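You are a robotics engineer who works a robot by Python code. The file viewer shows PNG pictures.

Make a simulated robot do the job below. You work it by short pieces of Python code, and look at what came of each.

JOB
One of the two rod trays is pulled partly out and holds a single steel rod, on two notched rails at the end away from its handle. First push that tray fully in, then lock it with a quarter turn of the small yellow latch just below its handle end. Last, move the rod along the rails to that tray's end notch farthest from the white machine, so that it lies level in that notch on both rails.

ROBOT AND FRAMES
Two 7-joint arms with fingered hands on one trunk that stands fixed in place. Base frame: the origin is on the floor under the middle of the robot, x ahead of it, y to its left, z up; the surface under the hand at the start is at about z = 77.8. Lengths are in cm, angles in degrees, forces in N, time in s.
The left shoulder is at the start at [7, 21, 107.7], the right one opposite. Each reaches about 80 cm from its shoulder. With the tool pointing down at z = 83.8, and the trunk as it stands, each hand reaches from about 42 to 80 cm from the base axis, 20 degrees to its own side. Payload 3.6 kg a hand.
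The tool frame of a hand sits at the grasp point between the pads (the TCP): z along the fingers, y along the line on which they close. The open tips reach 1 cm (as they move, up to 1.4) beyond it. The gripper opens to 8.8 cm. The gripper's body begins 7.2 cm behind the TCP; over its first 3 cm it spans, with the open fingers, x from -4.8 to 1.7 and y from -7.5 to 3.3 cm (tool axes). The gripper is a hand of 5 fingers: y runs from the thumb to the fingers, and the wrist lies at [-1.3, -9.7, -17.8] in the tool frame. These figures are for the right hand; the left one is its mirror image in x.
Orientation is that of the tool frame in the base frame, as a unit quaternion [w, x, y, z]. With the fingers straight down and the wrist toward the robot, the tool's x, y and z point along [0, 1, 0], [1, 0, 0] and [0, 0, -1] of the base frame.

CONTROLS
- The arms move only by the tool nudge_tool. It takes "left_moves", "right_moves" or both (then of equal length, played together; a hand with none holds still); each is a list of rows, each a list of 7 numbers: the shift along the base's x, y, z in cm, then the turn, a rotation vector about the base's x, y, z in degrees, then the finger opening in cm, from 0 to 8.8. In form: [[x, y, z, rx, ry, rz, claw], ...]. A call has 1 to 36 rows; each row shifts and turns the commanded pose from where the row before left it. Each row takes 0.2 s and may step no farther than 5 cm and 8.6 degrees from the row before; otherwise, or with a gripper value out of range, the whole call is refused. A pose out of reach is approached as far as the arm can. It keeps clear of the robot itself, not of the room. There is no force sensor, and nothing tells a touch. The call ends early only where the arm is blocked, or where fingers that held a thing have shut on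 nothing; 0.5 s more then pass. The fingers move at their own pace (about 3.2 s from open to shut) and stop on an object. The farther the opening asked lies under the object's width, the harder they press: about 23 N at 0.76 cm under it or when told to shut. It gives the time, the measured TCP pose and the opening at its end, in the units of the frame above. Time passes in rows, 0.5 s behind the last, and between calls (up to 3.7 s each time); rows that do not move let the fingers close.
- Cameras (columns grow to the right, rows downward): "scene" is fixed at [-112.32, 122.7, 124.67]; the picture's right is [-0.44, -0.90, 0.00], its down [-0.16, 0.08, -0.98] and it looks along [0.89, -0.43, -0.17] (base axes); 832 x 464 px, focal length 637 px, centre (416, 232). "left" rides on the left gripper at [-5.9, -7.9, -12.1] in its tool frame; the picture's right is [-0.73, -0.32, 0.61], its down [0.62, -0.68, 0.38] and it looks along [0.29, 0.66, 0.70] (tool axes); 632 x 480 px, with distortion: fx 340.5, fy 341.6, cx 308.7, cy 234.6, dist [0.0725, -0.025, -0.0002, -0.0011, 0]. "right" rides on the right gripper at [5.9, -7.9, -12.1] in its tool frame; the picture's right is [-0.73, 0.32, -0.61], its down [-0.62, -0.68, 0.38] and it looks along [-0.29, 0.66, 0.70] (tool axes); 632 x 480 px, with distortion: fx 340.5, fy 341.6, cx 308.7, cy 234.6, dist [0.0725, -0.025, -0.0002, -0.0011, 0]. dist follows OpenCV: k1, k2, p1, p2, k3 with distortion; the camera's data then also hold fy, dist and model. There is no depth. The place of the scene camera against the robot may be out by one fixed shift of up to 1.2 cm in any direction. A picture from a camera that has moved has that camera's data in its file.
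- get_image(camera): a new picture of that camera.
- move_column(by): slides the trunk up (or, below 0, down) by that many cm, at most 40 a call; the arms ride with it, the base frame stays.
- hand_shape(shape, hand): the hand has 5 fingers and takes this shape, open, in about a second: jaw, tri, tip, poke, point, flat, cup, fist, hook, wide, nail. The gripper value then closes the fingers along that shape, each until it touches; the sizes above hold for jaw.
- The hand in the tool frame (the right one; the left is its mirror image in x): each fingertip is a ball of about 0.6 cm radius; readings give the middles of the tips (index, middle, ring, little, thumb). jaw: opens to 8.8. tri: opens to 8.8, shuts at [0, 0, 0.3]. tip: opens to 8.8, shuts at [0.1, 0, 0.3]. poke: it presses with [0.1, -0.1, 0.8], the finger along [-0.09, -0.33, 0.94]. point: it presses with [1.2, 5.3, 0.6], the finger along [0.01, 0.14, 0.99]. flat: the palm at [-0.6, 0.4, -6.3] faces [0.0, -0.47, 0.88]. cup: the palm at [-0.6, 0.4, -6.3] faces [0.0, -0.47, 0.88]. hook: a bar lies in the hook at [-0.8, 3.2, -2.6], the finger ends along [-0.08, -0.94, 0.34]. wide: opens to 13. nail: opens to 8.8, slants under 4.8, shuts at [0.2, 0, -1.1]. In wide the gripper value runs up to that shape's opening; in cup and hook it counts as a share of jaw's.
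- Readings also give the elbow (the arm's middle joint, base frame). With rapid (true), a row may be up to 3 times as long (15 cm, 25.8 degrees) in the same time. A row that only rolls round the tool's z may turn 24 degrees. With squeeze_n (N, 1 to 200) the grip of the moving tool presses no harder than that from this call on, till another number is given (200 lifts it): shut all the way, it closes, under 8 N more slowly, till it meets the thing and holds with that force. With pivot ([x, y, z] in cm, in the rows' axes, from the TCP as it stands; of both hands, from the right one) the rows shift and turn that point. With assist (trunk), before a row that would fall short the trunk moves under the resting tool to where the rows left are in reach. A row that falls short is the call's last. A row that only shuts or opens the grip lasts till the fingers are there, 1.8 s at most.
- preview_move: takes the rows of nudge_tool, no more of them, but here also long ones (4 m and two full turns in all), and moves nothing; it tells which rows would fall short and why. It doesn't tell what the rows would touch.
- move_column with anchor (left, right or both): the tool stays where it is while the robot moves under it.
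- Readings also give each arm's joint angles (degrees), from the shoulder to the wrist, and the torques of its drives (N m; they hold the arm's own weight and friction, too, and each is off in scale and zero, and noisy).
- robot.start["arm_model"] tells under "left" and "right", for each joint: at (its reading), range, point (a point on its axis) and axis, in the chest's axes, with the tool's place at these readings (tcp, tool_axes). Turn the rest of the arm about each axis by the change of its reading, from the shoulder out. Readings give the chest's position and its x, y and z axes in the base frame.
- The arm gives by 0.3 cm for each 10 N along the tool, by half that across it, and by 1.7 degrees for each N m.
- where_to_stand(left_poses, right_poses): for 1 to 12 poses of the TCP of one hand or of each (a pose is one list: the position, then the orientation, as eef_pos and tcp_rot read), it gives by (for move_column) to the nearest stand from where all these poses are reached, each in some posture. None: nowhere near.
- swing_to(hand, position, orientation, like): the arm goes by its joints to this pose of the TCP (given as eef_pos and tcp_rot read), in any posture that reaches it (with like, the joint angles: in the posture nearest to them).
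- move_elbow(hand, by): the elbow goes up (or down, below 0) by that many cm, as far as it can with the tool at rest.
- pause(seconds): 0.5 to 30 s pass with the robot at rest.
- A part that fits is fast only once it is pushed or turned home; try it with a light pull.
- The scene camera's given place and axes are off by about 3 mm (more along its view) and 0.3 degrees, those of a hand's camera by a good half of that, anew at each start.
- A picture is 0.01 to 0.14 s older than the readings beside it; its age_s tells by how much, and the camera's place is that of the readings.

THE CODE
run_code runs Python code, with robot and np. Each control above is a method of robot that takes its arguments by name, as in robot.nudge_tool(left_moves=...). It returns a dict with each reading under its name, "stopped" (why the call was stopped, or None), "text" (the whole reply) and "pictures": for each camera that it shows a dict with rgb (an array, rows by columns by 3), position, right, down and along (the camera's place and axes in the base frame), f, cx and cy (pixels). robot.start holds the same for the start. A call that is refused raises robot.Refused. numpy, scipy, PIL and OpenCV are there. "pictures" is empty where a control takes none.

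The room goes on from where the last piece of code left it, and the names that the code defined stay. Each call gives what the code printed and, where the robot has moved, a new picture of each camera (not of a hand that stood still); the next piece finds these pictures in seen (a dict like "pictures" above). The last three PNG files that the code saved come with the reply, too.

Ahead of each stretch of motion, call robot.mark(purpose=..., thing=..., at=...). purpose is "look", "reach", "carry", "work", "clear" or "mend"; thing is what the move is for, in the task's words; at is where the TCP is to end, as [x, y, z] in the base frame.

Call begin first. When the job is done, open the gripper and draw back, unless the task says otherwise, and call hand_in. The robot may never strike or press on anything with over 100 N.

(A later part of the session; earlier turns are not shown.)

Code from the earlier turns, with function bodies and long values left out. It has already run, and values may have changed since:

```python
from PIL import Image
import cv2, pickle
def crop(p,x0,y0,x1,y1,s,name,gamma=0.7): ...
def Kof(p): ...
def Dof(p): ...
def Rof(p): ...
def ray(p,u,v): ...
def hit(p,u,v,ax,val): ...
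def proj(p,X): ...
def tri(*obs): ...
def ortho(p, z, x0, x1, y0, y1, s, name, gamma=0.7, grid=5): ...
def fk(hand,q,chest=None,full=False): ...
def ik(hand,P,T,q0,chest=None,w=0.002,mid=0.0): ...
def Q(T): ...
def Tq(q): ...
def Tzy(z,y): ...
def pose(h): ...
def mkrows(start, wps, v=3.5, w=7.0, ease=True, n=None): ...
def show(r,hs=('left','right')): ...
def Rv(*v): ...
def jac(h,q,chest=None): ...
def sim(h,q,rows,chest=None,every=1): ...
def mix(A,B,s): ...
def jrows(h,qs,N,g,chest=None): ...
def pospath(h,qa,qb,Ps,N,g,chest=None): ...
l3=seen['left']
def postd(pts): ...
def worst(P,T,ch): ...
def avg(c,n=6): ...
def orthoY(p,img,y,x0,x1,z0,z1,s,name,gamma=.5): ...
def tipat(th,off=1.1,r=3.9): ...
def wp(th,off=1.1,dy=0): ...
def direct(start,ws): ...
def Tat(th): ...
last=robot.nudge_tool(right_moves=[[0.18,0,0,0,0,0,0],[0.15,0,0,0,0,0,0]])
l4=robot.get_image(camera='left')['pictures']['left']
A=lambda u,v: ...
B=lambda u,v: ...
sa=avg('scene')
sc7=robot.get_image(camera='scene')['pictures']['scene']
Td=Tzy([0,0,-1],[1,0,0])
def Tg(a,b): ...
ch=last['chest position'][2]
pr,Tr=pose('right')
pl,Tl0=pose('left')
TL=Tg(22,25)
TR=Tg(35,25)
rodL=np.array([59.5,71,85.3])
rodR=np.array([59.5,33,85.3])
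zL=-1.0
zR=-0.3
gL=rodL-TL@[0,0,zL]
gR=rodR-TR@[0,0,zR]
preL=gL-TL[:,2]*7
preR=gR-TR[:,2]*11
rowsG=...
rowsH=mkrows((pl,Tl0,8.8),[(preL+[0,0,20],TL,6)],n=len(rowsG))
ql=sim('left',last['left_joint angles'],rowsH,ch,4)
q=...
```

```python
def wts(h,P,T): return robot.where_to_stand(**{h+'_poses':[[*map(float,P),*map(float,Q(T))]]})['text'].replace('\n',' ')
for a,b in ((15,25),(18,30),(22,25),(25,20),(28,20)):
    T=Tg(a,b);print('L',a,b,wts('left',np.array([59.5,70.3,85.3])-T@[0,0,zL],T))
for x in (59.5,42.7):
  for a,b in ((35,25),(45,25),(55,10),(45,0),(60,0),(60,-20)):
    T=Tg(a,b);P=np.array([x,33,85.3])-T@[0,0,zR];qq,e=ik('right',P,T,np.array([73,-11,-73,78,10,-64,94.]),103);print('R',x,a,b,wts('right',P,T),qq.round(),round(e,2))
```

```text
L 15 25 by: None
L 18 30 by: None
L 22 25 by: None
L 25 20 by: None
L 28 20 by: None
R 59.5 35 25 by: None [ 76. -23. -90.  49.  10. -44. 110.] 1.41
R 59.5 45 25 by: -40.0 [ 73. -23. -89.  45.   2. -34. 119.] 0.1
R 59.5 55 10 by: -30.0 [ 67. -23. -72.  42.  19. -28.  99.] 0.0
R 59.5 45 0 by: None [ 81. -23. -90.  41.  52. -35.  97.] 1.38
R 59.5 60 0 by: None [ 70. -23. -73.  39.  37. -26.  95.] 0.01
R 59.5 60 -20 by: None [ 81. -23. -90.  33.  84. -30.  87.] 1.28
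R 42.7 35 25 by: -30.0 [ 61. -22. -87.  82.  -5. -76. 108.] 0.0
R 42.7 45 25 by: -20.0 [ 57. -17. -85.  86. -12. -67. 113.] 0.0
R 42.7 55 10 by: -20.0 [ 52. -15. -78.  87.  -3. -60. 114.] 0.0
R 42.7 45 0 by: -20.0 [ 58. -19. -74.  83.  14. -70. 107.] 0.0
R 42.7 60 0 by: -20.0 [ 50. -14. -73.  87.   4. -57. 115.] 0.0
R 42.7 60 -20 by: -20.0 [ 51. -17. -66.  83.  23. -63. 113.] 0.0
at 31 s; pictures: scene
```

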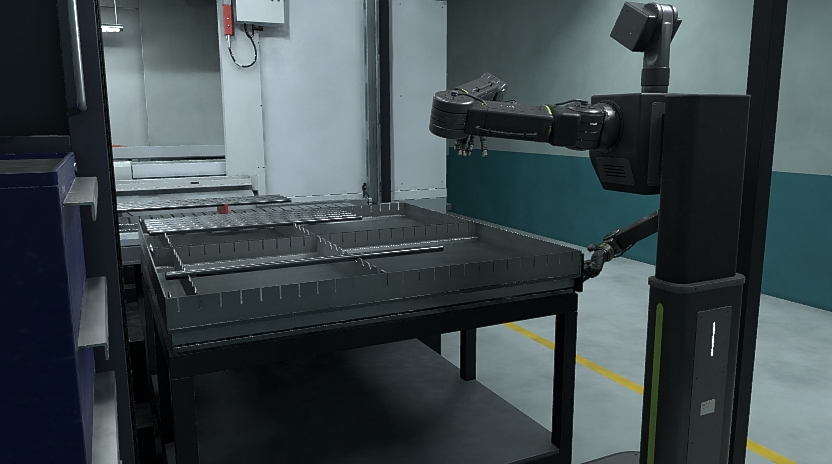

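```python
def pvw(h,rows):
    t=robot.preview_move(**{h+'_moves':rows})['text'];return ' | '.join(l for l in t.split('\n') if 'fingertips' not in l)[:330]
for a,b in ((15,25),(15,35),(18,30),(22,25),(25,20),(28,20),(30,30),(35,25),(40,20)):
    T=Tg(a,b);P=np.array([59.5,70.3,85.3])-T@[0,0,zL]
    qq,e=ik('left',P,T,ql,ch-22)
    print('L',a,b,qq.round(),round(e,2),wts('left',P,T),pvw('left',direct((pl,Tl0,8.8),[(P+[0,0,22],T,6)])))
for a,b in ((45,25),(50,25),(55,20),(60,20)):
    T=Tg(a,b);P=np.array([59.5,32,85.3])-T@[0,0,zR]
    print('R',a,b,pvw('right',rowsG+direct((preR,TR,0),[(P+[0,0,22],T,0)])))
```

```text
L 15 25 [ 75.  66. -71.  31. 122. -32. -61.] 0.0 by: None every row is in reach
L 15 35 [ 60.  69. -54.  38. 133. -25. -73.] 0.0 by: None every row is in reach
L 18 30 [ 69.  70. -68.  40. 125. -22. -61.] 0.0 by: None every row is in reach
L 22 25 [ 78.  71. -82.  43. 113. -21. -47.] 0.0 by: None every row is in reach
L 25 20 [ 84.  69. -90.  43. 102. -23. -37.] 0.0 by: None every row is in reach
L 28 20 [ 86.  70. -95.  46.  94. -20. -28.] 0.0 by: None every row is in reach
L 30 30 [ 79.  74. -90.  53.  71.  -8.  -3.] 0.0 by: -30.0 every row is in reach
L 35 25 [ 77.  73. -86.  55.  52. -15.   9.] 0.0 by: -30.0 every row is in reach
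L 40 20 [ 80.  72. -88.  56.  44. -21.  12.] 0.0 by: -30.0 every row is in reach
R 45 25 every row is in reach
R 50 25 every row is in reach
R 55 20 every row is in reach
R 60 20 every row is in reach
at 31 s; pictures: scene
```

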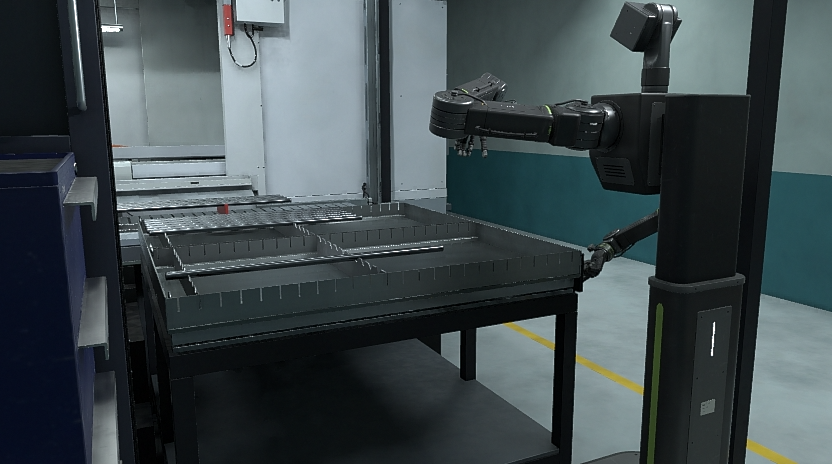

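```python
def trayd(pts):
    b=1e9
    for a,c in ((1,3),(3,4),(4,5),(5,6)):
        for s in np.linspace(0,1,10):
            p=pts[a]*(1-s)+pts[c]*s;b=min(b,np.linalg.norm([max(37-p[0],0),max(-8-p[1],0),max(p[2]-85.1,0)]))
    return b
def sim(h,q,rows,chest=None,every=1):
    q=np.array(q,float);P,T=fk(h,q,chest)
    for i,r in enumerate(rows):
        P=P+r[:3];T=Rv(*r[3:6])@T
        q,e=ik(h,P,T,q,chest,w=0.003);pts=fk(h,q,chest,True)[2]
        if i%every==0 or i==len(rows)-1: print(h[0],i+1,P.round(1),q.round(),'err %.2f'%e,'elb',pts[3].round(1),'post %.1f tray %.1f'%(postd(pts),trayd(pts)))
    return q
aL,aR,b0,b1=20,52,26,8
zL,zR=-1.0,-0.3
def GL(x,z,b,y=70.6): T=Tg(aL,b);return np.array([x,y,z])-T@[0,0,zL],T
def GR(x,z,b,y=31.8): T=Tg(aR,b-4);return np.array([x,y,z])-T@[0,0,zR],T
gL,TL=GL(59.5,85.3,b0);gR,TR=GR(59.5,85.3,b0)
preL=gL-TL[:,2]*7;preR=gR+[-3,-8,7];DZ=18
rowsG=mkrows((pr,Tr,0),[([45.3,-14.3,77.8],Tr,0),([53,-15,87],mix(Tr,TR,.25),0),([60,-8,94],mix(Tr,TR,.55),0),([59,10,95],mix(Tr,TR,.85),0),(preR,TR,0)],v=2.8,w=6)
q=sim('right',last['right_joint angles'],rowsG,ch,3)
for dz in range(0,DZ+1,3): q,e=ik('right',preR,TR,q,ch-dz,w=.003)
q=sim('right',q,mkrows((preR,TR,0),[(gR,TR,0)]),ch-DZ,2)
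q=sim('right',q,mkrows((gR,TR,0),[(*GR(59.3,88,b0),0),(*GR(43,88,b1),0),(*GR(42.7,85.3,b1),0)],v=2),ch-DZ,2)
rowsH=mkrows((pl,Tl0,8.8),[(preL+[0,0,DZ],TL,6)],n=len(rowsG))
ql=sim('left',last['left_joint angles'],rowsH,ch,14)
ql=sim('left',ql,mkrows((preL,TL,0),[(gL,TL,0)]),ch-DZ,2)
ql=sim('left',ql,mkrows((gL,TL,0),[(*GL(59.3,88,b0),0),(*GL(43,88,b1),0),(*GL(42.7,85.3,b1),0)],v=2),ch-DZ,2)
print(robot.preview_move(right_moves=rowsG,left_moves=rowsH)['text'])
up=np.array([0,0,DZ])
print(pvw('left',rowsH+direct((preL,TL,0),[(gL,TL,6)])),pvw('right',rowsG+direct((preR,TR,0),[(preR+up,TR,0),(gR+up,TR,0)])))
```

```text
r 1 [ 45.5 -12.3  77.7] [ 33.  32. -58.  50. 125. -75.  88.] err 0.00 elb [ 23.2 -35.1 100.8] post 11.4 tray 18.6
r 4 [ 46.5 -14.7  80.1] [ 33.  38. -57.  59. 122. -72.  85.] err 0.00 elb [ 22.4 -38.1 102.3] post 9.4 tray 20.8
r 7 [ 51.3 -15.   85.5] [ 40.  41. -56.  66. 115. -67.  83.] err 0.00 elb [ 24.  -39.4 104.9] post 9.8 tray 21.5
r 10 [ 55.1 -14.4  89.4] [ 44.  42. -55.  71. 108. -61.  78.] err 0.00 elb [ 25.3 -39.6 106.5] post 10.3 tray 22.5
r 13 [ 58.6 -11.4  92.8] [ 49.  39. -57.  74.  98. -54.  75.] err 0.00 elb [ 27.1 -38.6 107.5] post 11.4 tray 21.9
r 16 [59.9 -7.2 94.4] [ 50.  37. -59.  81.  85. -43.  76.] err 0.00 elb [ 27.8 -37.6 107.4] post 12.1 tray 20.1
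r 19 [59.6 -0.3 94.9] [ 49.  31. -62.  87.  60. -35.  85.] err 0.00 elb [ 28.7 -34.8 105.9] post 13.4 tray 17.3
r 22 [59.1  8.1 95.2] [ 45.  19. -60.  86.  31. -33.  90.] err 0.00 elb [ 29.  -28.9 102.8] post 15.7 tray 16.3
r 25 [58.1 15.9 94.6] [ 41.   6. -60.  79.   9. -30.  89.] err 0.00 elb [ 28.2 -22.  100.6] post 17.6 tray 14.7
r 28 [56.7 23.1 92.6] [ 36.  -7. -56.  66. -12. -22.  89.] err 0.00 elb [ 25.9 -14.7  99.4] post 17.8 tray 12.0
r 29 [56.5 24.  92.4] [ 35. -10. -55.  64. -16. -20.  89.] err 0.00 elb [ 25.5 -13.6  99.4] post 17.8 tray 11.6
r 1 [56.8 24.7 91.5] [ 51.  -8. -56.  82.   4. -45.  83.] err 0.00 elb [ 31.3 -14.4  87.1] post 17.8 tray 3.8
r 3 [58.1 28.  88.6] [ 51. -14. -57.  69.  -0. -38.  85.] err 0.00 elb [ 30.6 -11.2  87.7] post 17.8 tray 3.2
r 5 [59.3 31.4 85.7] [ 52. -22. -56.  52.  -6. -28.  88.] err 0.00 elb [29.7 -7.3 89.3] post 17.8 tray 3.3
r 6 [59.6 32.  85.1] [ 55. -23. -59.  48.  -8. -26.  94.] err 0.00 elb [30.1 -6.7 90.3] post 17.8 tray 3.8
r 1 [59.6 32.  86. ] [ 56. -23. -60.  49.  -6. -27.  93.] err 0.00 elb [30.4 -6.9 90.6] post 17.8 tray 4.3
r 3 [59.  32.  87.8] [ 57. -22. -60.  53.  -1. -32.  91.] err 0.00 elb [30.9 -7.4 91. ] post 17.8 tray 5.2
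r 5 [55.3 32.  87.8] [ 53. -19. -61.  64.   0. -42.  91.] err 0.00 elb [30.3 -8.4 89.2] post 17.8 tray 4.5
r 7 [49.9 32.  87.8] [ 48. -18. -63.  77.  -0. -53.  93.] err 0.00 elb [28.9 -9.1 86.9] post 17.8 tray 4.8
r 9 [45.  32.  87.8] [ 44. -18. -64.  86.  -1. -62.  95.] err 0.00 elb [27.5 -9.  85.3] post 17.8 tray 6.5
r 11 [42.9 32.  87.6] [ 42. -19. -65.  89.  -0. -66.  96.] err 0.00 elb [26.8 -8.8 84.7] post 17.8 tray 7.4
r 13 [42.7 32.  85.1] [ 40. -17. -66.  88.  -2. -63.  97.] err 0.00 elb [26.1 -9.3 83.8] post 17.8 tray 6.9
l 1 [ 44.6  27.3 114.7] [105.  77. -85. 131.  75. -80.  55.] err 0.00 elb [ 16.4  50.2 125.6] post 59.8 tray 42.9
l 15 [ 50.8  48.3 111.5] [ 98.  92. -91. 109.  64. -52.  24.] err 0.00 elb [  8.8  51.8 123. ] post 59.8 tray 38.0
l 29 [ 56.8  68.4 108.6] [ 89.  82. -95.  62.  99. -19. -27.] err 0.00 elb [ 14.2  51.  122.5] post 59.8 tray 32.4
l 1 [57.1 68.6 89.9] [ 88.  81. -95.  60. 103. -18. -30.] err 0.00 elb [ 14.8  50.8 104.3] post 59.8 tray 13.7
l 3 [58.7 70.  86.6] [ 76.  74. -86.  48. 122. -17. -51.] err 0.00 elb [ 18.   49.7 102.4] post 59.8 tray 10.4
l 5 [59.7 70.8 84.6] [ 70.  68. -77.  37. 131. -20. -64.] err 0.00 elb [ 20.4  48.4 100.6] post 59.8 tray 8.4
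l 1 [59.7 70.8 85.4] [ 72.  69. -79.  39. 129. -20. -62.] err 0.00 elb [ 20.2  48.6 101. ] post 59.8 tray 9.2
l 3 [59.2 70.8 87.3] [ 77.  71. -83.  42. 122. -22. -54.] err 0.00 elb [ 19.5  49.1 102.3] post 59.8 tray 11.4
l 5 [56.2 70.8 87.3] [ 81.  77. -88.  51. 112. -23. -43.] err 0.00 elb [ 16.4  50.3 103.4] post 59.8 tray 12.1
l 7 [51.3 70.8 87.3] [ 82.  86. -90.  63. 103. -26. -34.] err 0.00 elb [ 11.7  51.5 104.2] post 59.8 tray 12.8
l 9 [46.4 70.8 87.3] [ 82.  94. -89.  71.  98. -30. -31.] err 0.00 elb [  7.5  51.8 104.8] post 59.8 tray 13.4
l 11 [43.2 70.8 87.3] [ 82.  98. -88.  75.  96. -35. -30.] err 0.00 elb [  5.4  51.8 105.2] post 59.8 tray 14.2
l 13 [42.6 70.8 85.4] [ 81.  99. -90.  76.  96. -33. -31.] err 0.00 elb [  5.3  51.8 105.1] post 59.8 tray 12.5
l 14 [42.6 70.8 84.6] [ 80.  98. -91.  75.  97. -31. -31.] err 0.00 elb [  5.4  51.8 105. ] post 59.8 tray 11.7
every row is in reach
left fingertips at the last pose, as now bent (base frame): [[61.6, 68.1, 110.2], [61.5, 69.5, 110.6], [61.1, 70.7, 111.3], [60.1, 71.4, 113.0], [52.5, 68.6, 106.2]]
right fingertips at the last pose, as now bent (base frame): [[61.3, 24.7, 95.1], [55.3, 19.8, 94.2], [55.5, 18.6, 93.4], [55.7, 17.7, 92.9], [58.2, 23.2, 95.6]]
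every row is in reach every row is in reach
at 31 s; pictures: scene
```

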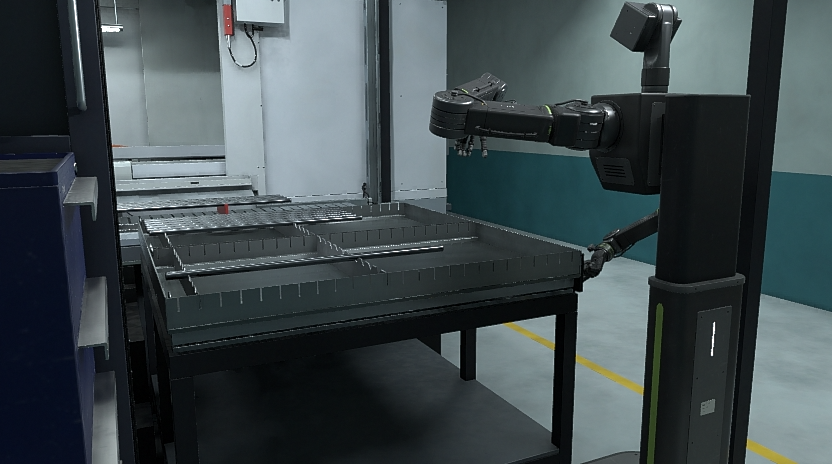

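```python
aR=48
gR,TR=GR(59.5,85.3,b0);preR=gR+[-3,-7,7]
rowsG=mkrows((pr,Tr,0),[([45.3,-14.3,77.8],Tr,0),([53,-15,87],mix(Tr,TR,.22),0),([59,-8,96],mix(Tr,TR,.5),0)],v=2.6,w=5.5)
q1=sim('right',last['right_joint angles'],rowsG,ch,3)
q2,e=ik('right',preR,TR,np.array([72,-12,-112,60,5,-42,120.]),ch);print(q2,e)
for u in np.linspace(0,1,6):
    p,t,pts=fk('right',q1*(1-u)+q2*u,ch,True);print(p,pts[3],round(postd(pts),1),round(trayd(pts),1))
q=q2.copy()
for dz in range(0,DZ+1,3): q,e=ik('right',preR,TR,q,ch-dz,w=.003)
q=sim('right',q,mkrows((preR,TR,0),[(gR,TR,0)]),ch-DZ,2)
q=sim('right',q,mkrows((gR,TR,0),[(*GR(59.3,88,b0),0),(*GR(43,88,b1),0),(*GR(42.7,85.3,b1),0)],v=2),ch-DZ,2)
rowsH=mkrows((pl,Tl0,8.8),[(preL+[0,0,DZ],TL,5.5)],n=len(rowsG));print(len(rowsG),len(rowsH))
ql=sim('left',last['left_joint angles'],rowsH,ch,14)
print(robot.preview_move(right_moves=rowsG,left_moves=rowsH)['text'])
```

```text
r 1 [ 45.5 -12.2  77.6] [ 33.  32. -58.  50. 125. -75.  88.] err 0.00 elb [ 23.2 -35.1 100.7] post 11.5 tray 18.5
r 4 [ 46.4 -14.7  79.8] [ 34.  37. -57.  57. 122. -73.  86.] err 0.00 elb [ 22.6 -37.7 102.2] post 9.7 tray 20.8
r 7 [ 51.1 -15.   85.1] [ 40.  40. -57.  63. 116. -69.  84.] err 0.00 elb [ 24.5 -38.9 104.8] post 10.3 tray 21.5
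r 10 [ 54.5 -14.6  89.4] [ 45.  42. -56.  69. 109. -65.  82.] err 0.00 elb [ 25.6 -39.6 106.7] post 10.5 tray 22.7
r 13 [ 57.  -12.1  93. ] [ 49.  41. -57.  76. 101. -58.  82.] err 0.00 elb [ 26.8 -39.4 108. ] post 11.0 tray 22.8
r 16 [58.7 -8.5 95.9] [ 53.  39. -59.  81.  90. -52.  83.] err 0.00 elb [ 28.1 -38.5 108.8] post 11.8 tray 22.6
r 17 [58.9 -8.  96.2] [ 53.  39. -60.  82.  89. -52.  84.] err 0.00 elb [ 28.3 -38.4 108.9] post 11.9 tray 22.6
[ 62.1   -6.41 -99.08  62.07 -19.89 -34.66 143.38] 0.0009727787855648178
[58.91 -8.02 96.23] [ 28.29 -38.36 108.9 ] 11.9 22.6
[60.51 -3.38 90.66] [ 30.55 -33.98 107.82] 14.1 16.4
[61.74  1.92 87.83] [ 32.24 -29.29 107.28] 15.9 13.1
[62.11  8.47 87.61] [ 33.31 -24.44 107.21] 17.3 12.0
[60.67 16.38 89.39] [ 33.7  -19.55 107.59] 17.8 11.7
[56.58 25.02 92.11] [ 33.42 -14.76 108.33] 17.8 12.1
r 1 [56.9 25.8 91.3] [ 84.  -3. -96.  79.  11. -45. 129.] err 0.00 elb [ 37.3 -16.5 101.4] post 17.8 tray 11.3
r 3 [58.6 29.7 87.5] [ 79. -13. -97.  62.   7. -38. 130.] err 0.00 elb [ 35.7 -11.5  99. ] post 17.8 tray 7.4
r 5 [59.6 32.  85.1] [ 76. -20. -98.  48.   4. -31. 131.] err 0.00 elb [33.8 -7.7 97.6] post 17.8 tray 5.1
r 1 [59.6 32.  86. ] [ 77. -20. -98.  49.   6. -32. 130.] err 0.00 elb [34.1 -7.9 98.2] post 17.8 tray 5.9
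r 3 [59.  32.  87.8] [ 80. -19. -97.  53.  11. -34. 128.] err 0.00 elb [34.6 -8.6 99.5] post 17.8 tray 8.0
r 5 [55.3 32.  87.8] [ 81. -16. -97.  64.  16. -42. 128.] err 0.00 elb [ 35.3 -10.   99.8] post 17.8 tray 8.6
r 7 [49.9 32.  87.8] [ 81. -14. -96.  76.  18. -52. 131.] err 0.00 elb [ 35.7 -11.   99.8] post 17.8 tray 9.3
r 9 [45.  32.  87.8] [ 80. -13. -95.  85.  20. -60. 133.] err 0.00 elb [ 35.7 -11.2  99.6] post 17.8 tray 9.8
r 11 [42.9 32.  87.5] [ 80. -13. -94.  88.  22. -62. 134.] err 0.00 elb [ 35.6 -11.1  99.4] post 17.8 tray 10.1
r 13 [42.7 32.  85.1] [ 77. -14. -96.  87.  19. -61. 135.] err 0.00 elb [ 35.3 -11.   98. ] post 17.8 tray 7.7
17 17
l 1 [ 44.7  27.7 114.6] [105.  77. -85. 130.  74. -80.  54.] err 0.00 elb [ 16.2  50.3 125.5] post 59.8 tray 42.9
l 15 [ 55.9  65.5 109. ] [ 92.  85. -97.  72.  84. -23. -10.] err 0.00 elb [ 12.4  51.4 122.7] post 59.8 tray 33.2
l 17 [ 56.8  68.4 108.6] [ 89.  82. -95.  62.  99. -19. -27.] err 0.00 elb [ 14.2  51.  122.4] post 59.8 tray 32.4
every row is in reach
left fingertips at the last pose, as now bent (base frame): [[61.5, 68.1, 110.3], [61.4, 69.4, 110.7], [61.1, 70.6, 111.3], [60.0, 71.3, 113.0], [52.5, 68.5, 106.2]]
right fingertips at the last pose, as now bent (base frame): [[63.6, -8.5, 93.0], [58.8, -12.7, 97.6], [57.8, -13.4, 97.0], [57.1, -14.1, 96.5], [62.3, -10.0, 95.9]]
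at 31 s; pictures: scene
```

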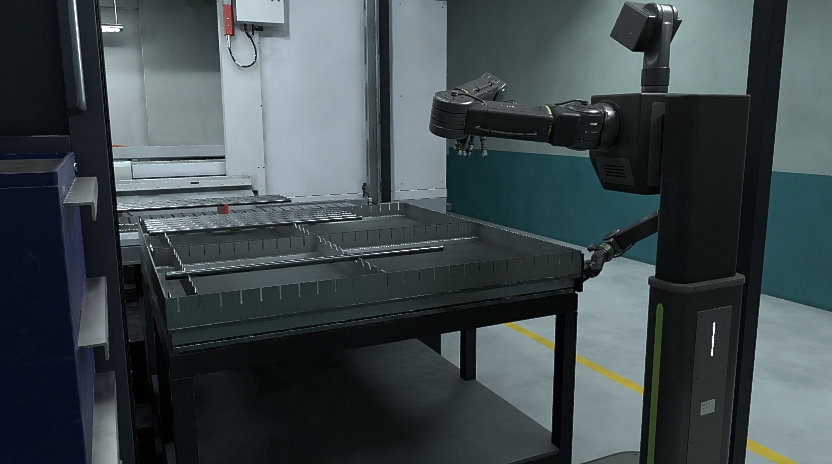

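```python
robot.mark(purpose='clear',thing='small yellow latch',at=[45.3,-14.3,77.8])
last=robot.nudge_tool(right_moves=[[-.4,-.4,0,0,0,0,0],[-.2,-1.3,.1,0,0,0,0],[0,-1.1,.2,0,0,0,0],[0,-.4,.2,0,0,0,0]]);show(last,['right'])
r10=robot.get_image(camera='right')['pictures']['right']
orthoY(r10,r10['rgb'],-8.6,38,52,64,78,60,'a.png')
```

```text
t 32.3 stopped None chest [0.38, 0.06, 122.7]
  right eef_pos [45.36, -14.21, 77.97]
  right tcp_rot [0.749, -0.63, 0.156, 0.131]
  right width 0.01
  right joint angles [32.4, 34.1, -56.7, 50.8, 125.0, -76.8, 87.2]
  right joint torques [11.06, 4.46, 3.46, 2.11, 0.68, -0.33, -0.04]
  right elbow [22.84, -36.06, 101.2]
at 32 s; pictures: scene, right, a.png
```

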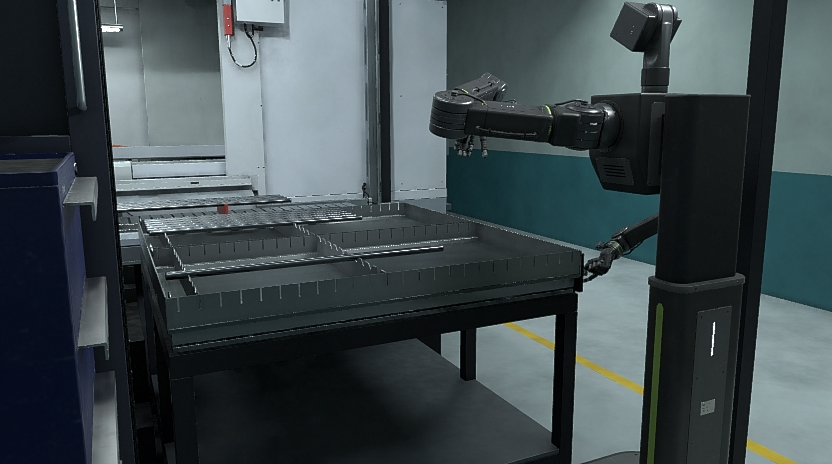

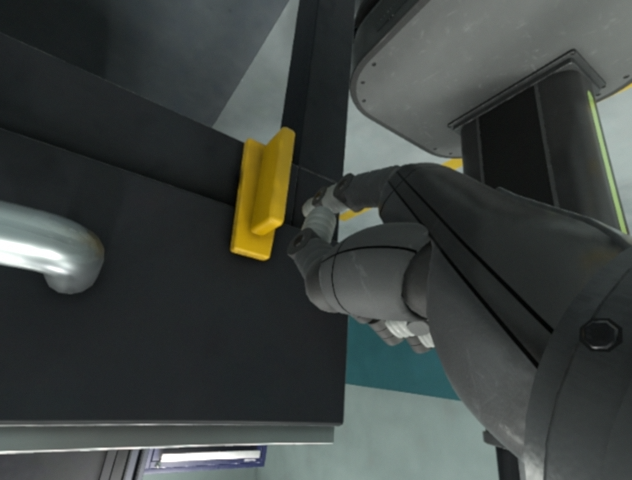

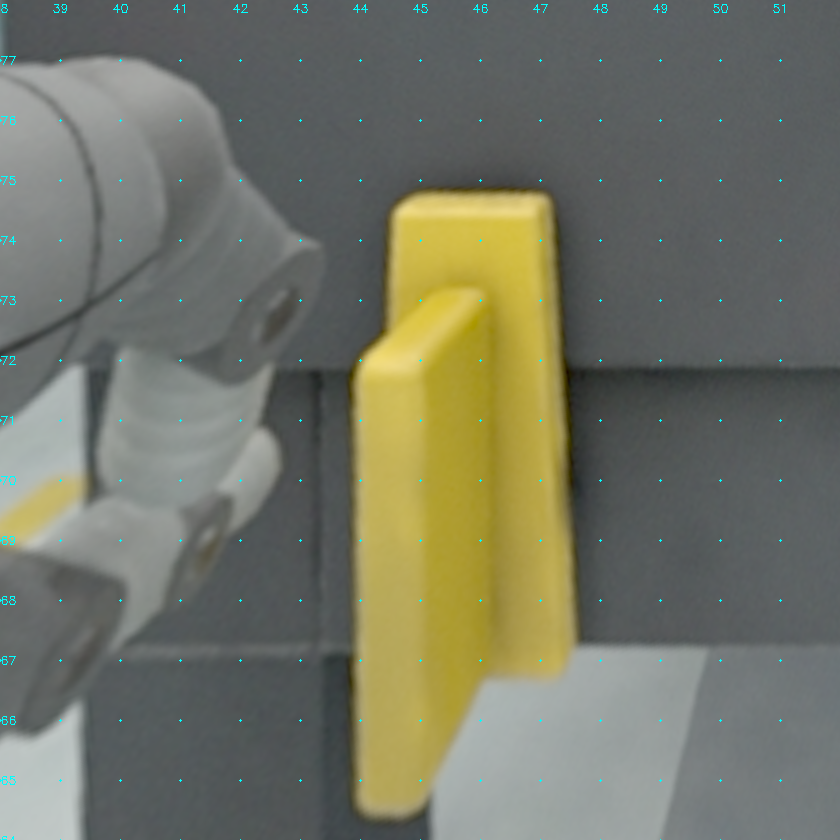

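```python
pr,Tr=pose('right');pl,Tl0=pose('left');ch=last['chest position'][2]
rowsG=mkrows((pr,Tr,0),[([53.5,-15,87],mix(Tr,TR,.22),0),([60,-8,95],mix(Tr,TR,.48),0),([59,11,97],mix(Tr,TR,.8),0)],v=3,w=6)
q1=sim('right',last['right_joint angles'],rowsG,ch,2)
rowsH=mkrows((pl,Tl0,8.8),[(preL+[0,0,DZ+1],TL,5.5)],n=len(rowsG))
pv=robot.preview_move(right_moves=rowsG,left_moves=rowsH)['text'];print(pv[:60])
if pv.startswith('every'):
    robot.mark(purpose='reach',thing='steel rod',at=[float(a) for a in gL])
    last=robot.nudge_tool(right_moves=rowsG,left_moves=rowsH);show(last)
    q1=np.array(last['right_joint angles']);ch=last['chest position'][2]
    q2,e=ik('right',preR,TR,np.array([76,-12,-118,60,5,-42,120.]),ch);print(q2,e)
    for u in np.linspace(0,1,6):
        p,t,pts=fk('right',q1*(1-u)+q2*u,ch,True);print(p,pts[3],round(postd(pts),1),round(trayd(pts),1))
```

```text
r 1 [ 45.9 -14.4  78.7] [ 33.  35. -57.  52. 124. -76.  87.] err 0.00 elb [ 22.9 -36.5 101.3] post 10.6 tray 20.7
r 3 [ 48.7 -14.9  81.8] [ 37.  37. -56.  57. 121. -73.  86.] err 0.00 elb [ 23.8 -37.7 103. ] post 10.5 tray 20.9
r 5 [ 51.8 -15.   85.2] [ 41.  39. -56.  62. 116. -70.  84.] err 0.00 elb [ 24.9 -38.5 104.7] post 10.6 tray 21.5
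r 7 [ 54.4 -14.9  88.3] [ 45.  40. -56.  66. 111. -67.  81.] err 0.00 elb [ 25.8 -38.9 106.1] post 10.8 tray 22.4
r 9 [ 57.2 -13.1  91.4] [ 49.  39. -57.  69. 105. -63.  80.] err 0.00 elb [ 27.2 -38.5 107.4] post 11.5 tray 22.6
r 11 [ 59.3 -10.3  94. ] [ 53.  37. -58.  73.  98. -57.  80.] err 0.00 elb [ 28.5 -37.6 108.2] post 12.2 tray 22.2
r 13 [59.9 -7.1 95.3] [ 54.  36. -60.  79.  88. -51.  82.] err 0.00 elb [ 29.  -37.1 108.4] post 12.6 tray 21.4
r 15 [59.8 -3.1 96.1] [ 55.  34. -63.  84.  75. -45.  86.] err 0.00 elb [ 29.6 -36.1 108.2] post 13.1 tray 20.2
r 17 [59.7  1.8 96.7] [ 54.  29. -65.  87.  58. -41.  93.] err 0.00 elb [ 30.5 -33.6 107.4] post 14.3 tray 19.4
r 19 [59.2  7.6 97. ] [ 53.  21. -66.  88.  39. -41.  97.] err 0.00 elb [ 31.3 -29.8 106. ] post 15.7 tray 19.3
r 21 [58.9 10.9 97. ] [ 52.  17. -66.  86.  29. -40.  99.] err 0.00 elb [ 31.5 -27.2 105.1] post 16.5 tray 19.0
every row is in reach
left fingertips at the last pose, as n
t 37.7 stopped None chest [0.22, 0.27, 122.87]
  left eef_pos [56.99, 68.39, 109.32]
  left tcp_rot [0.039, 0.65, 0.707, 0.276]
  left width 5.59
  left joint angles [92.7, 82.4, -97.3, 63.4, 96.5, -20.0, -24.1]
  left joint torques [4.92, -0.26, 4.85, -0.31, 0.05, 0.66, 0.03]
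  left elbow [13.98, 51.17, 122.65]
  right eef_pos [59.04, 10.88, 96.86]
  right tcp_rot [-0.335, 0.676, 0.57, 0.325]
  right width 0.01
  right joint angles [54.1, 18.0, -69.4, 87.1, 29.1, -39.3, 102.4]
  right joint torques [13.49, 0.62, 5.63, 2.98, -0.36, 0.57, -0.05]
  right elbow [31.7, -27.97, 106.23]
[  64.29   -6.86 -102.71   62.    -19.35  -35.42  147.32] 0.0010148491614249387
[58.82 10.63 97.28] [ 31.89 -27.93 106.12] 16.3 19.2
[58.76 13.64 95.08] [ 32.71 -25.2  106.47] 17.1 17.1
[58.5  16.55 93.47] [ 33.32 -22.48 106.98] 17.6 15.4
[58.06 19.4  92.47] [ 33.71 -19.78 107.63] 17.8 13.9
[57.43 22.21 92.04] [ 33.88 -17.13 108.39] 17.8 12.8
[56.58 25.02 92.11] [ 33.83 -14.55 109.25] 17.8 12.1
at 38 s; pictures: scene, right, left
```

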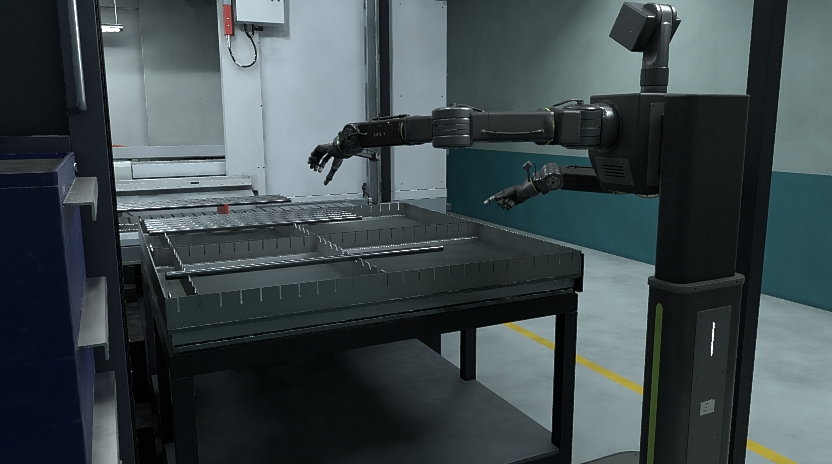

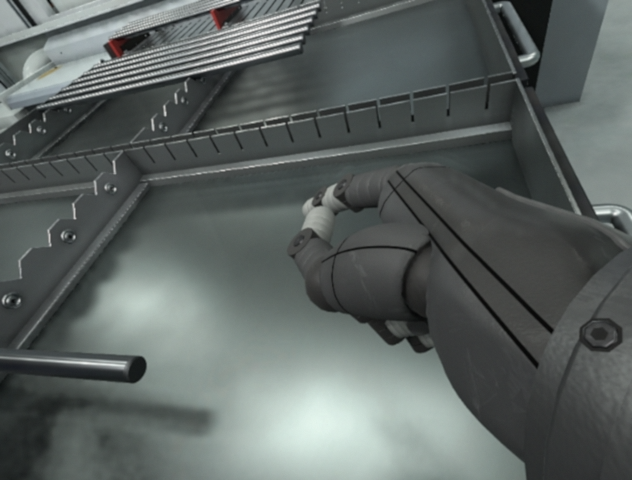

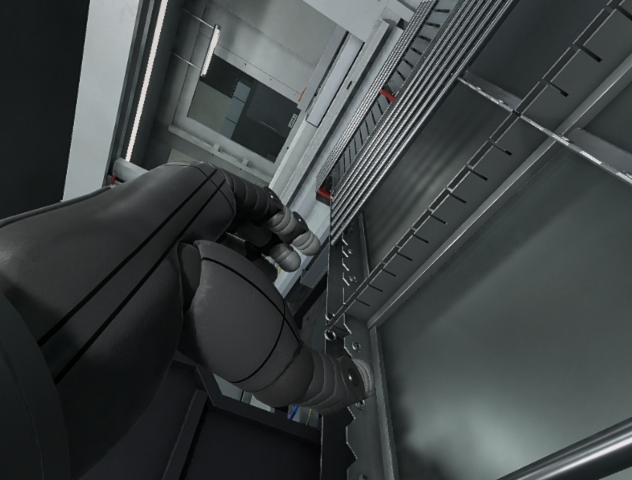

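```python
r11=seen['right'];l5=seen['left']
print('rod end',tri((r11,137,369),(l4,80+1102.5/3.5-.5,250+96.5/3.5-.5),(l3,130+815.5/4-.5,200+139.5/4-.5)))
robot.mark(purpose='reach',thing='steel rod (near end)',at=[float(a) for a in gR])
last=robot.hand_shape(shape='jaw',hand='right')
last=robot.swing_to(hand='right',position=[float(a) for a in preR],orientation=[float(a) for a in Q(TR)],like=[float(a) for a in q2]);show(last,['right'])
if not last['stopped'] and last['right_elbow'][2]>107:
    robot.mark(purpose='reach',thing='steel rod (middle)',at=[float(a) for a in gL])
    last=robot.move_column(by=-18,anchor='right');show(last);print(last['left_fingertips'])
```

```text
rod end (array([59.77, 29.67, 84.87]), [0.05, 0.08, 0.04])
t 40.4 stopped None chest [0.28, 0.25, 122.88]
  right eef_pos [56.66, 25.03, 92.01]
  right tcp_rot [-0.16, 0.58, 0.689, 0.404]
  right width 8.12
  right joint angles [60.4, -5.2, -96.1, 63.9, -19.8, -34.7, 139.6]
  right joint torques [14.0, -1.36, 4.92, 2.12, -0.55, -0.04, -0.06]
  right elbow [33.18, -15.28, 107.59]
t 43.8 stopped None chest [0.18, 0.31, 104.83]
  left eef_pos [56.96, 68.49, 91.57]
  left tcp_rot [0.039, 0.65, 0.707, 0.277]
  left width 5.59
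  left joint angles [91.9, 82.3, -96.3, 63.4, 96.2, -20.1, -23.9]
  left joint torques [4.81, -1.0, 4.68, -0.51, 0.13, 0.66, 0.02]
  left elbow [14.06, 51.12, 104.78]
  right eef_pos [56.51, 25.04, 92.13]
  right tcp_rot [-0.16, 0.58, 0.689, 0.404]
  right width 8.12
  right joint angles [82.9, -0.3, -92.4, 83.5, 11.9, -47.0, 125.1]
  right joint torques [13.9, 0.69, 6.5, 0.05, -0.88, 0.21, 0.0]
  right elbow [37.27, -17.72, 101.0]
[[-0.44, 3.49, 0.32], [0.96, 3.4, 0.3], [2.29, 3.52, 0.1], [3.57, 3.51, -1.12], [-0.05, -3.38, 0.31]]
at 44 s; pictures: scene, right, left
```

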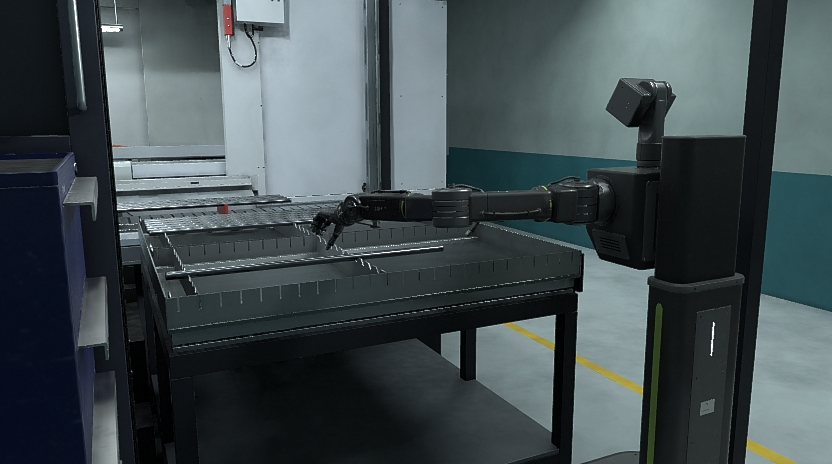

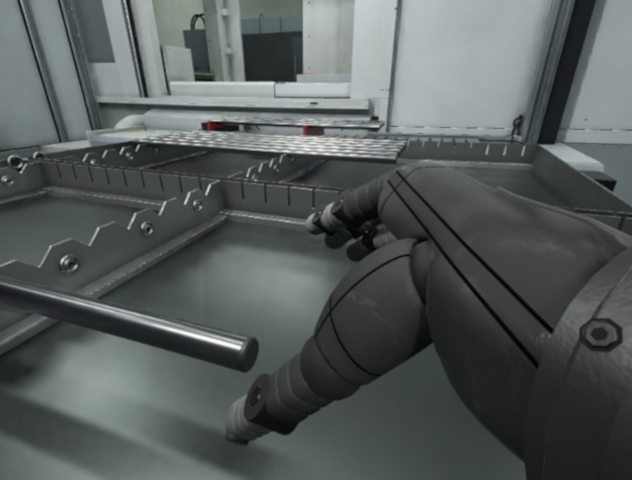

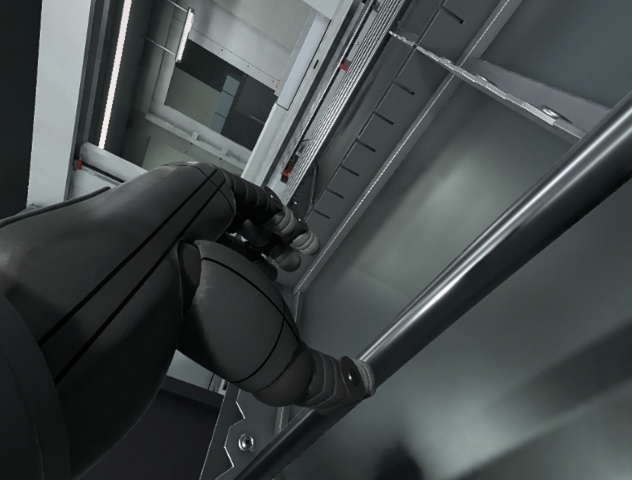

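```python
r12=seen['right'];l6=seen['left']
print('rod end R',tri((r11,137,369),(r12,250.5,354)))
def overlay(p,x,z,r=1.1,ya=29.6,yb=110,name='a.png',s=2,x2=None,z2=None):
    im=cv2.resize((255*(p['rgb']/255.)**.6).astype(np.uint8),None,fx=s,fy=s,interpolation=cv2.INTER_CUBIC)
    c=np.array(p['position']);x2=x if x2 is None else x2;z2=z if z2 is None else z2
    for y in np.arange(ya,yb,1.0):
        u=(y-ya)/(yb-ya);X=np.array([x+(x2-x)*u,y,z+(z2-z)*u]);d=X-c;d[1]=0;D=np.linalg.norm(d);d/=D;n=np.cross(d,[0,1,0]);k=r/D
        for sg in (1,-1):
            uv=proj(p,X+r*(sg*n*np.sqrt(1-k*k)-d*k))[0];cv2.circle(im,(int((uv[0]+.5)*s),int((uv[1]+.5)*s)),1,(255,0,0),-1)
    Image.fromarray(im).save(name)
overlay(l6,59.7,85.0,name='a.png');overlay(r12,59.7,85.0,name='b.png');overlay(l5,59.7,85.0,name='c.png')
```

```text
rod end R (array([59.78, 29.58, 84.94]), [0.03, 0.03])
at 44 s; pictures: a.png, b.png, c.png
```

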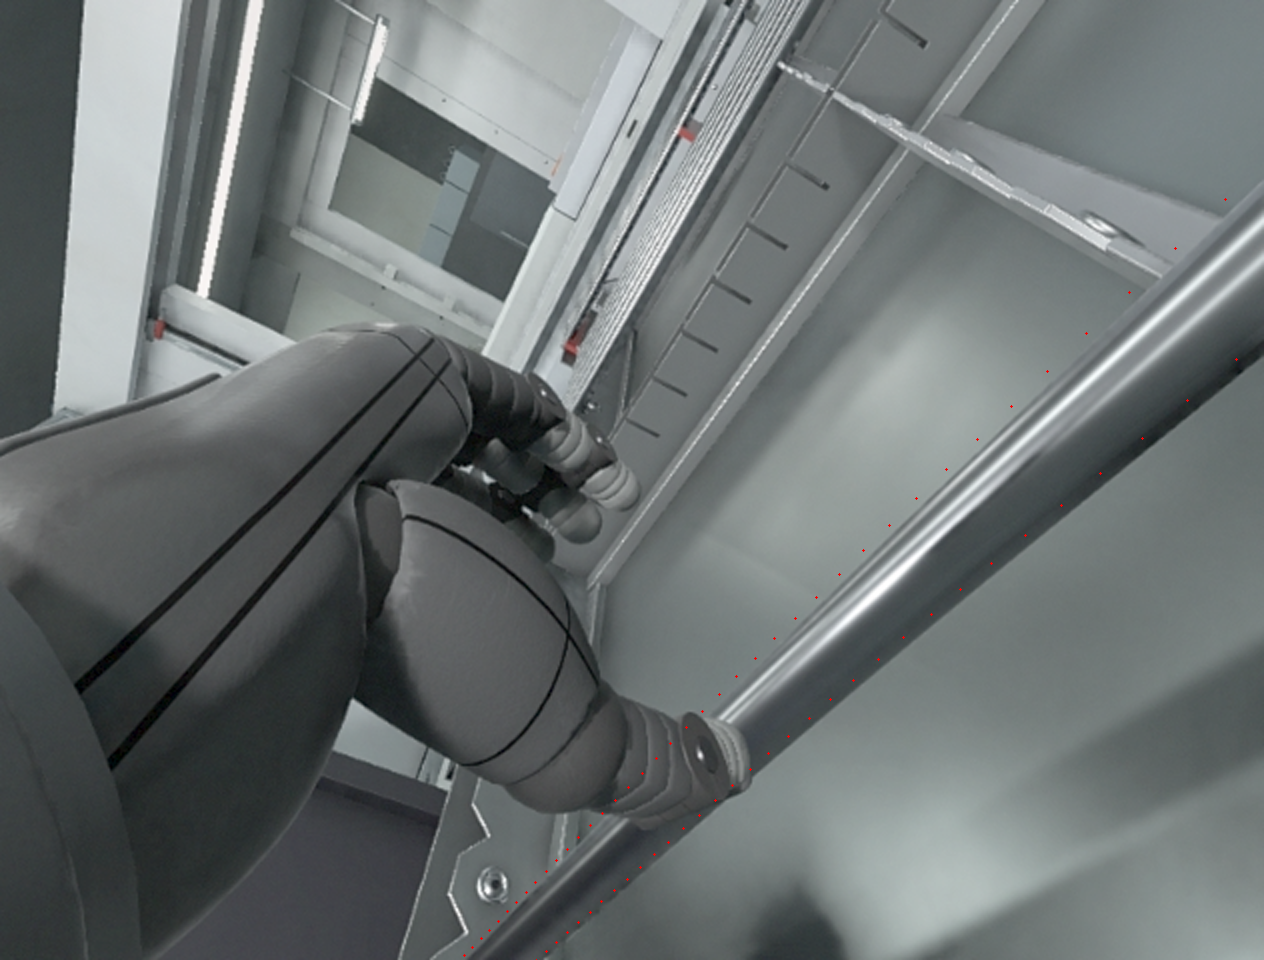

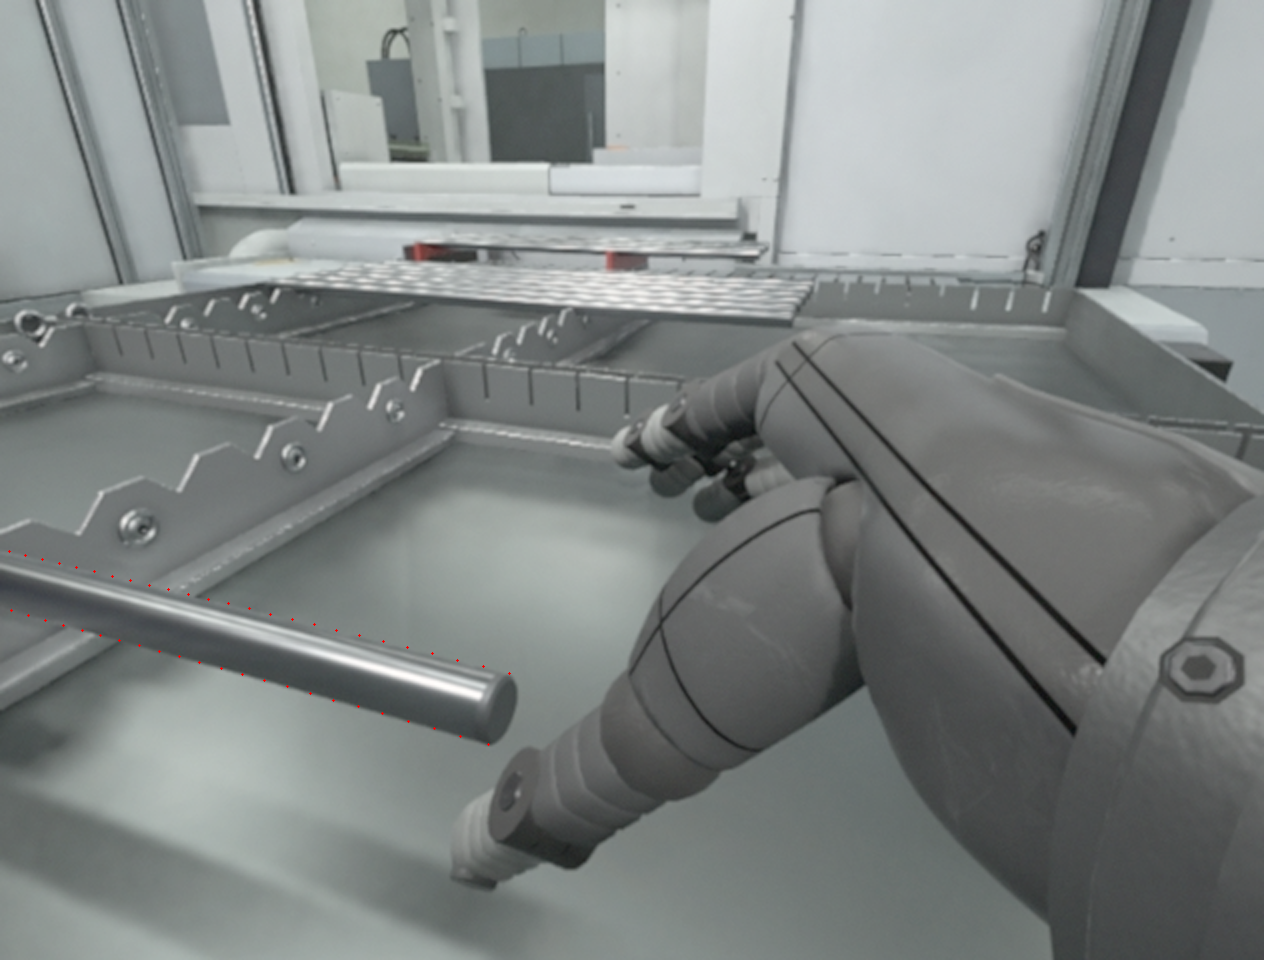

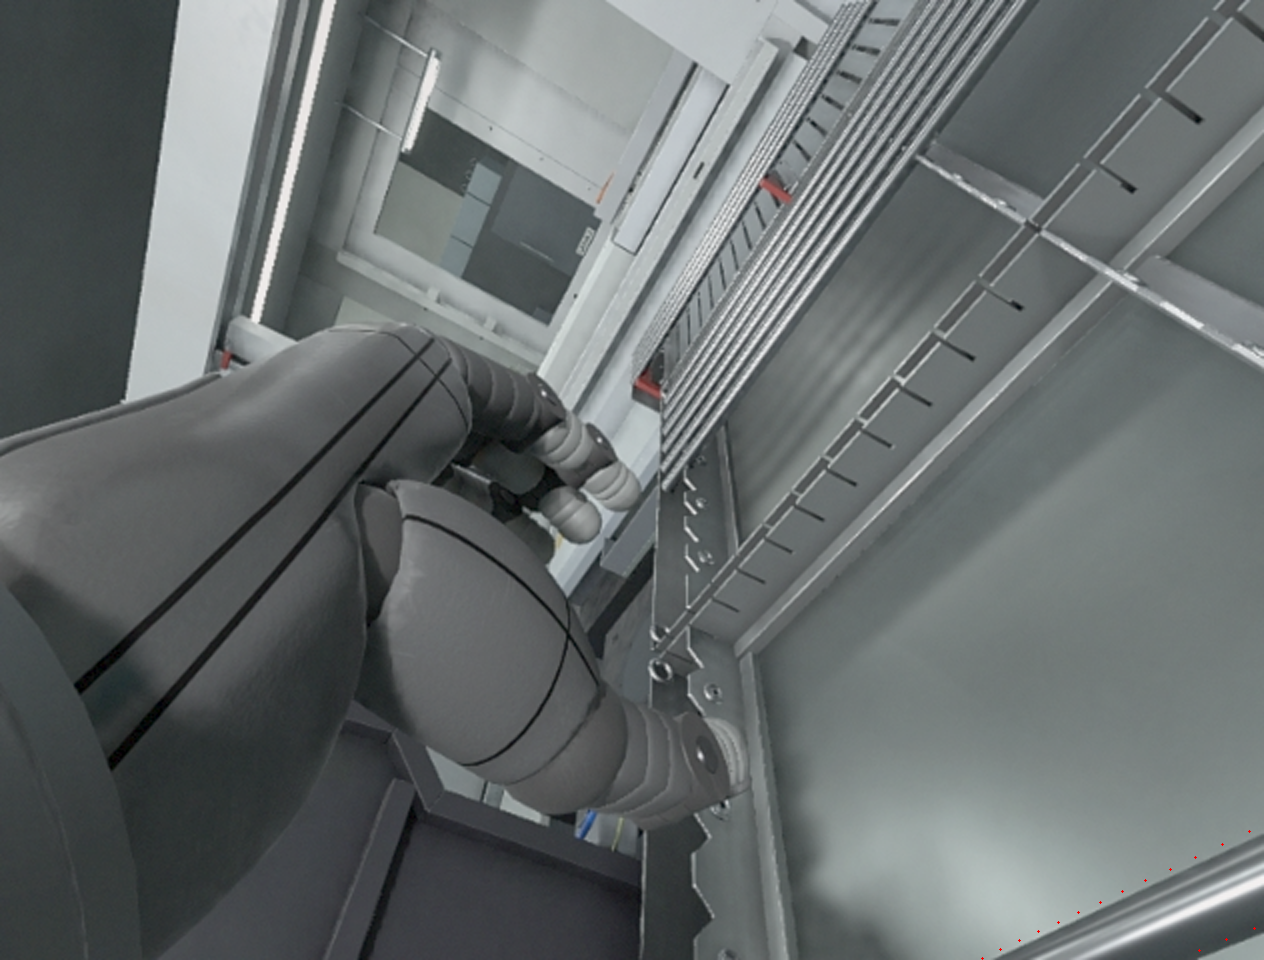

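```python
print('far ring',tri((l5,330,335),(r12,15,161.5),(sc7,140+140/12-.5,235+180/12-.5)),tri((l5,330,335),(r12,15,161.5)))
for x in (39,40,41,42): print([hit(sc7,140+u/12-.5,235+v/12-.5,0,x) for u,v in ((335,690),(375,745),(352,682))])
print('corner',hit(sc7,140+310/12-.5,235+760/12-.5,0,37.2),'rail slot',hit(sc7,140+722/12-.5,235+722/12-.5,0,37.2),'near rail slot',hit(sc7,310+618/8-.5,225+385/8-.5,0,37.2))
print('far rail V',hit(l6,233,466,2,83.5),hit(l6,244,418,2,83.5),hit(l5,356,458,2,83.5))
crop(l5,300,290,400,400,9,'a.png',.55)
sa=avg('scene',10);crop(sa,150,262,210,312,18,'b.png',.6)
```

```text
far ring (array([ 97.9 , 112.04,  84.64]), [0.35, 0.24, 0.53]) (array([ 97.42, 111.39,  84.59]), [0.05, 0.05])
[array([ 39.  , 112.38,  86.1 ]), array([ 39.  , 111.74,  84.95]), array([ 39.  , 112.07,  86.22])]
[array([ 40.  , 112.31,  85.85]), array([ 40.  , 111.66,  84.68]), array([ 40.  , 112.  ,  85.97])]
[array([ 41.  , 112.24,  85.59]), array([ 41.  , 111.59,  84.42]), array([ 41.  , 111.93,  85.72])]
[array([ 42.  , 112.17,  85.34]), array([ 42.  , 111.52,  84.16]), array([ 42.  , 111.86,  85.46])]
corner [ 37.2  113.02  85.27] rail slot [ 37.2  105.64  85.11] near rail slot [37.2  58.81 85.38]
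far rail V [ 65.02 104.61  83.5 ] [ 70.71 104.71  83.5 ] [ 71.04 104.86  83.5 ]
at 49 s; pictures: a.png, b.png
```

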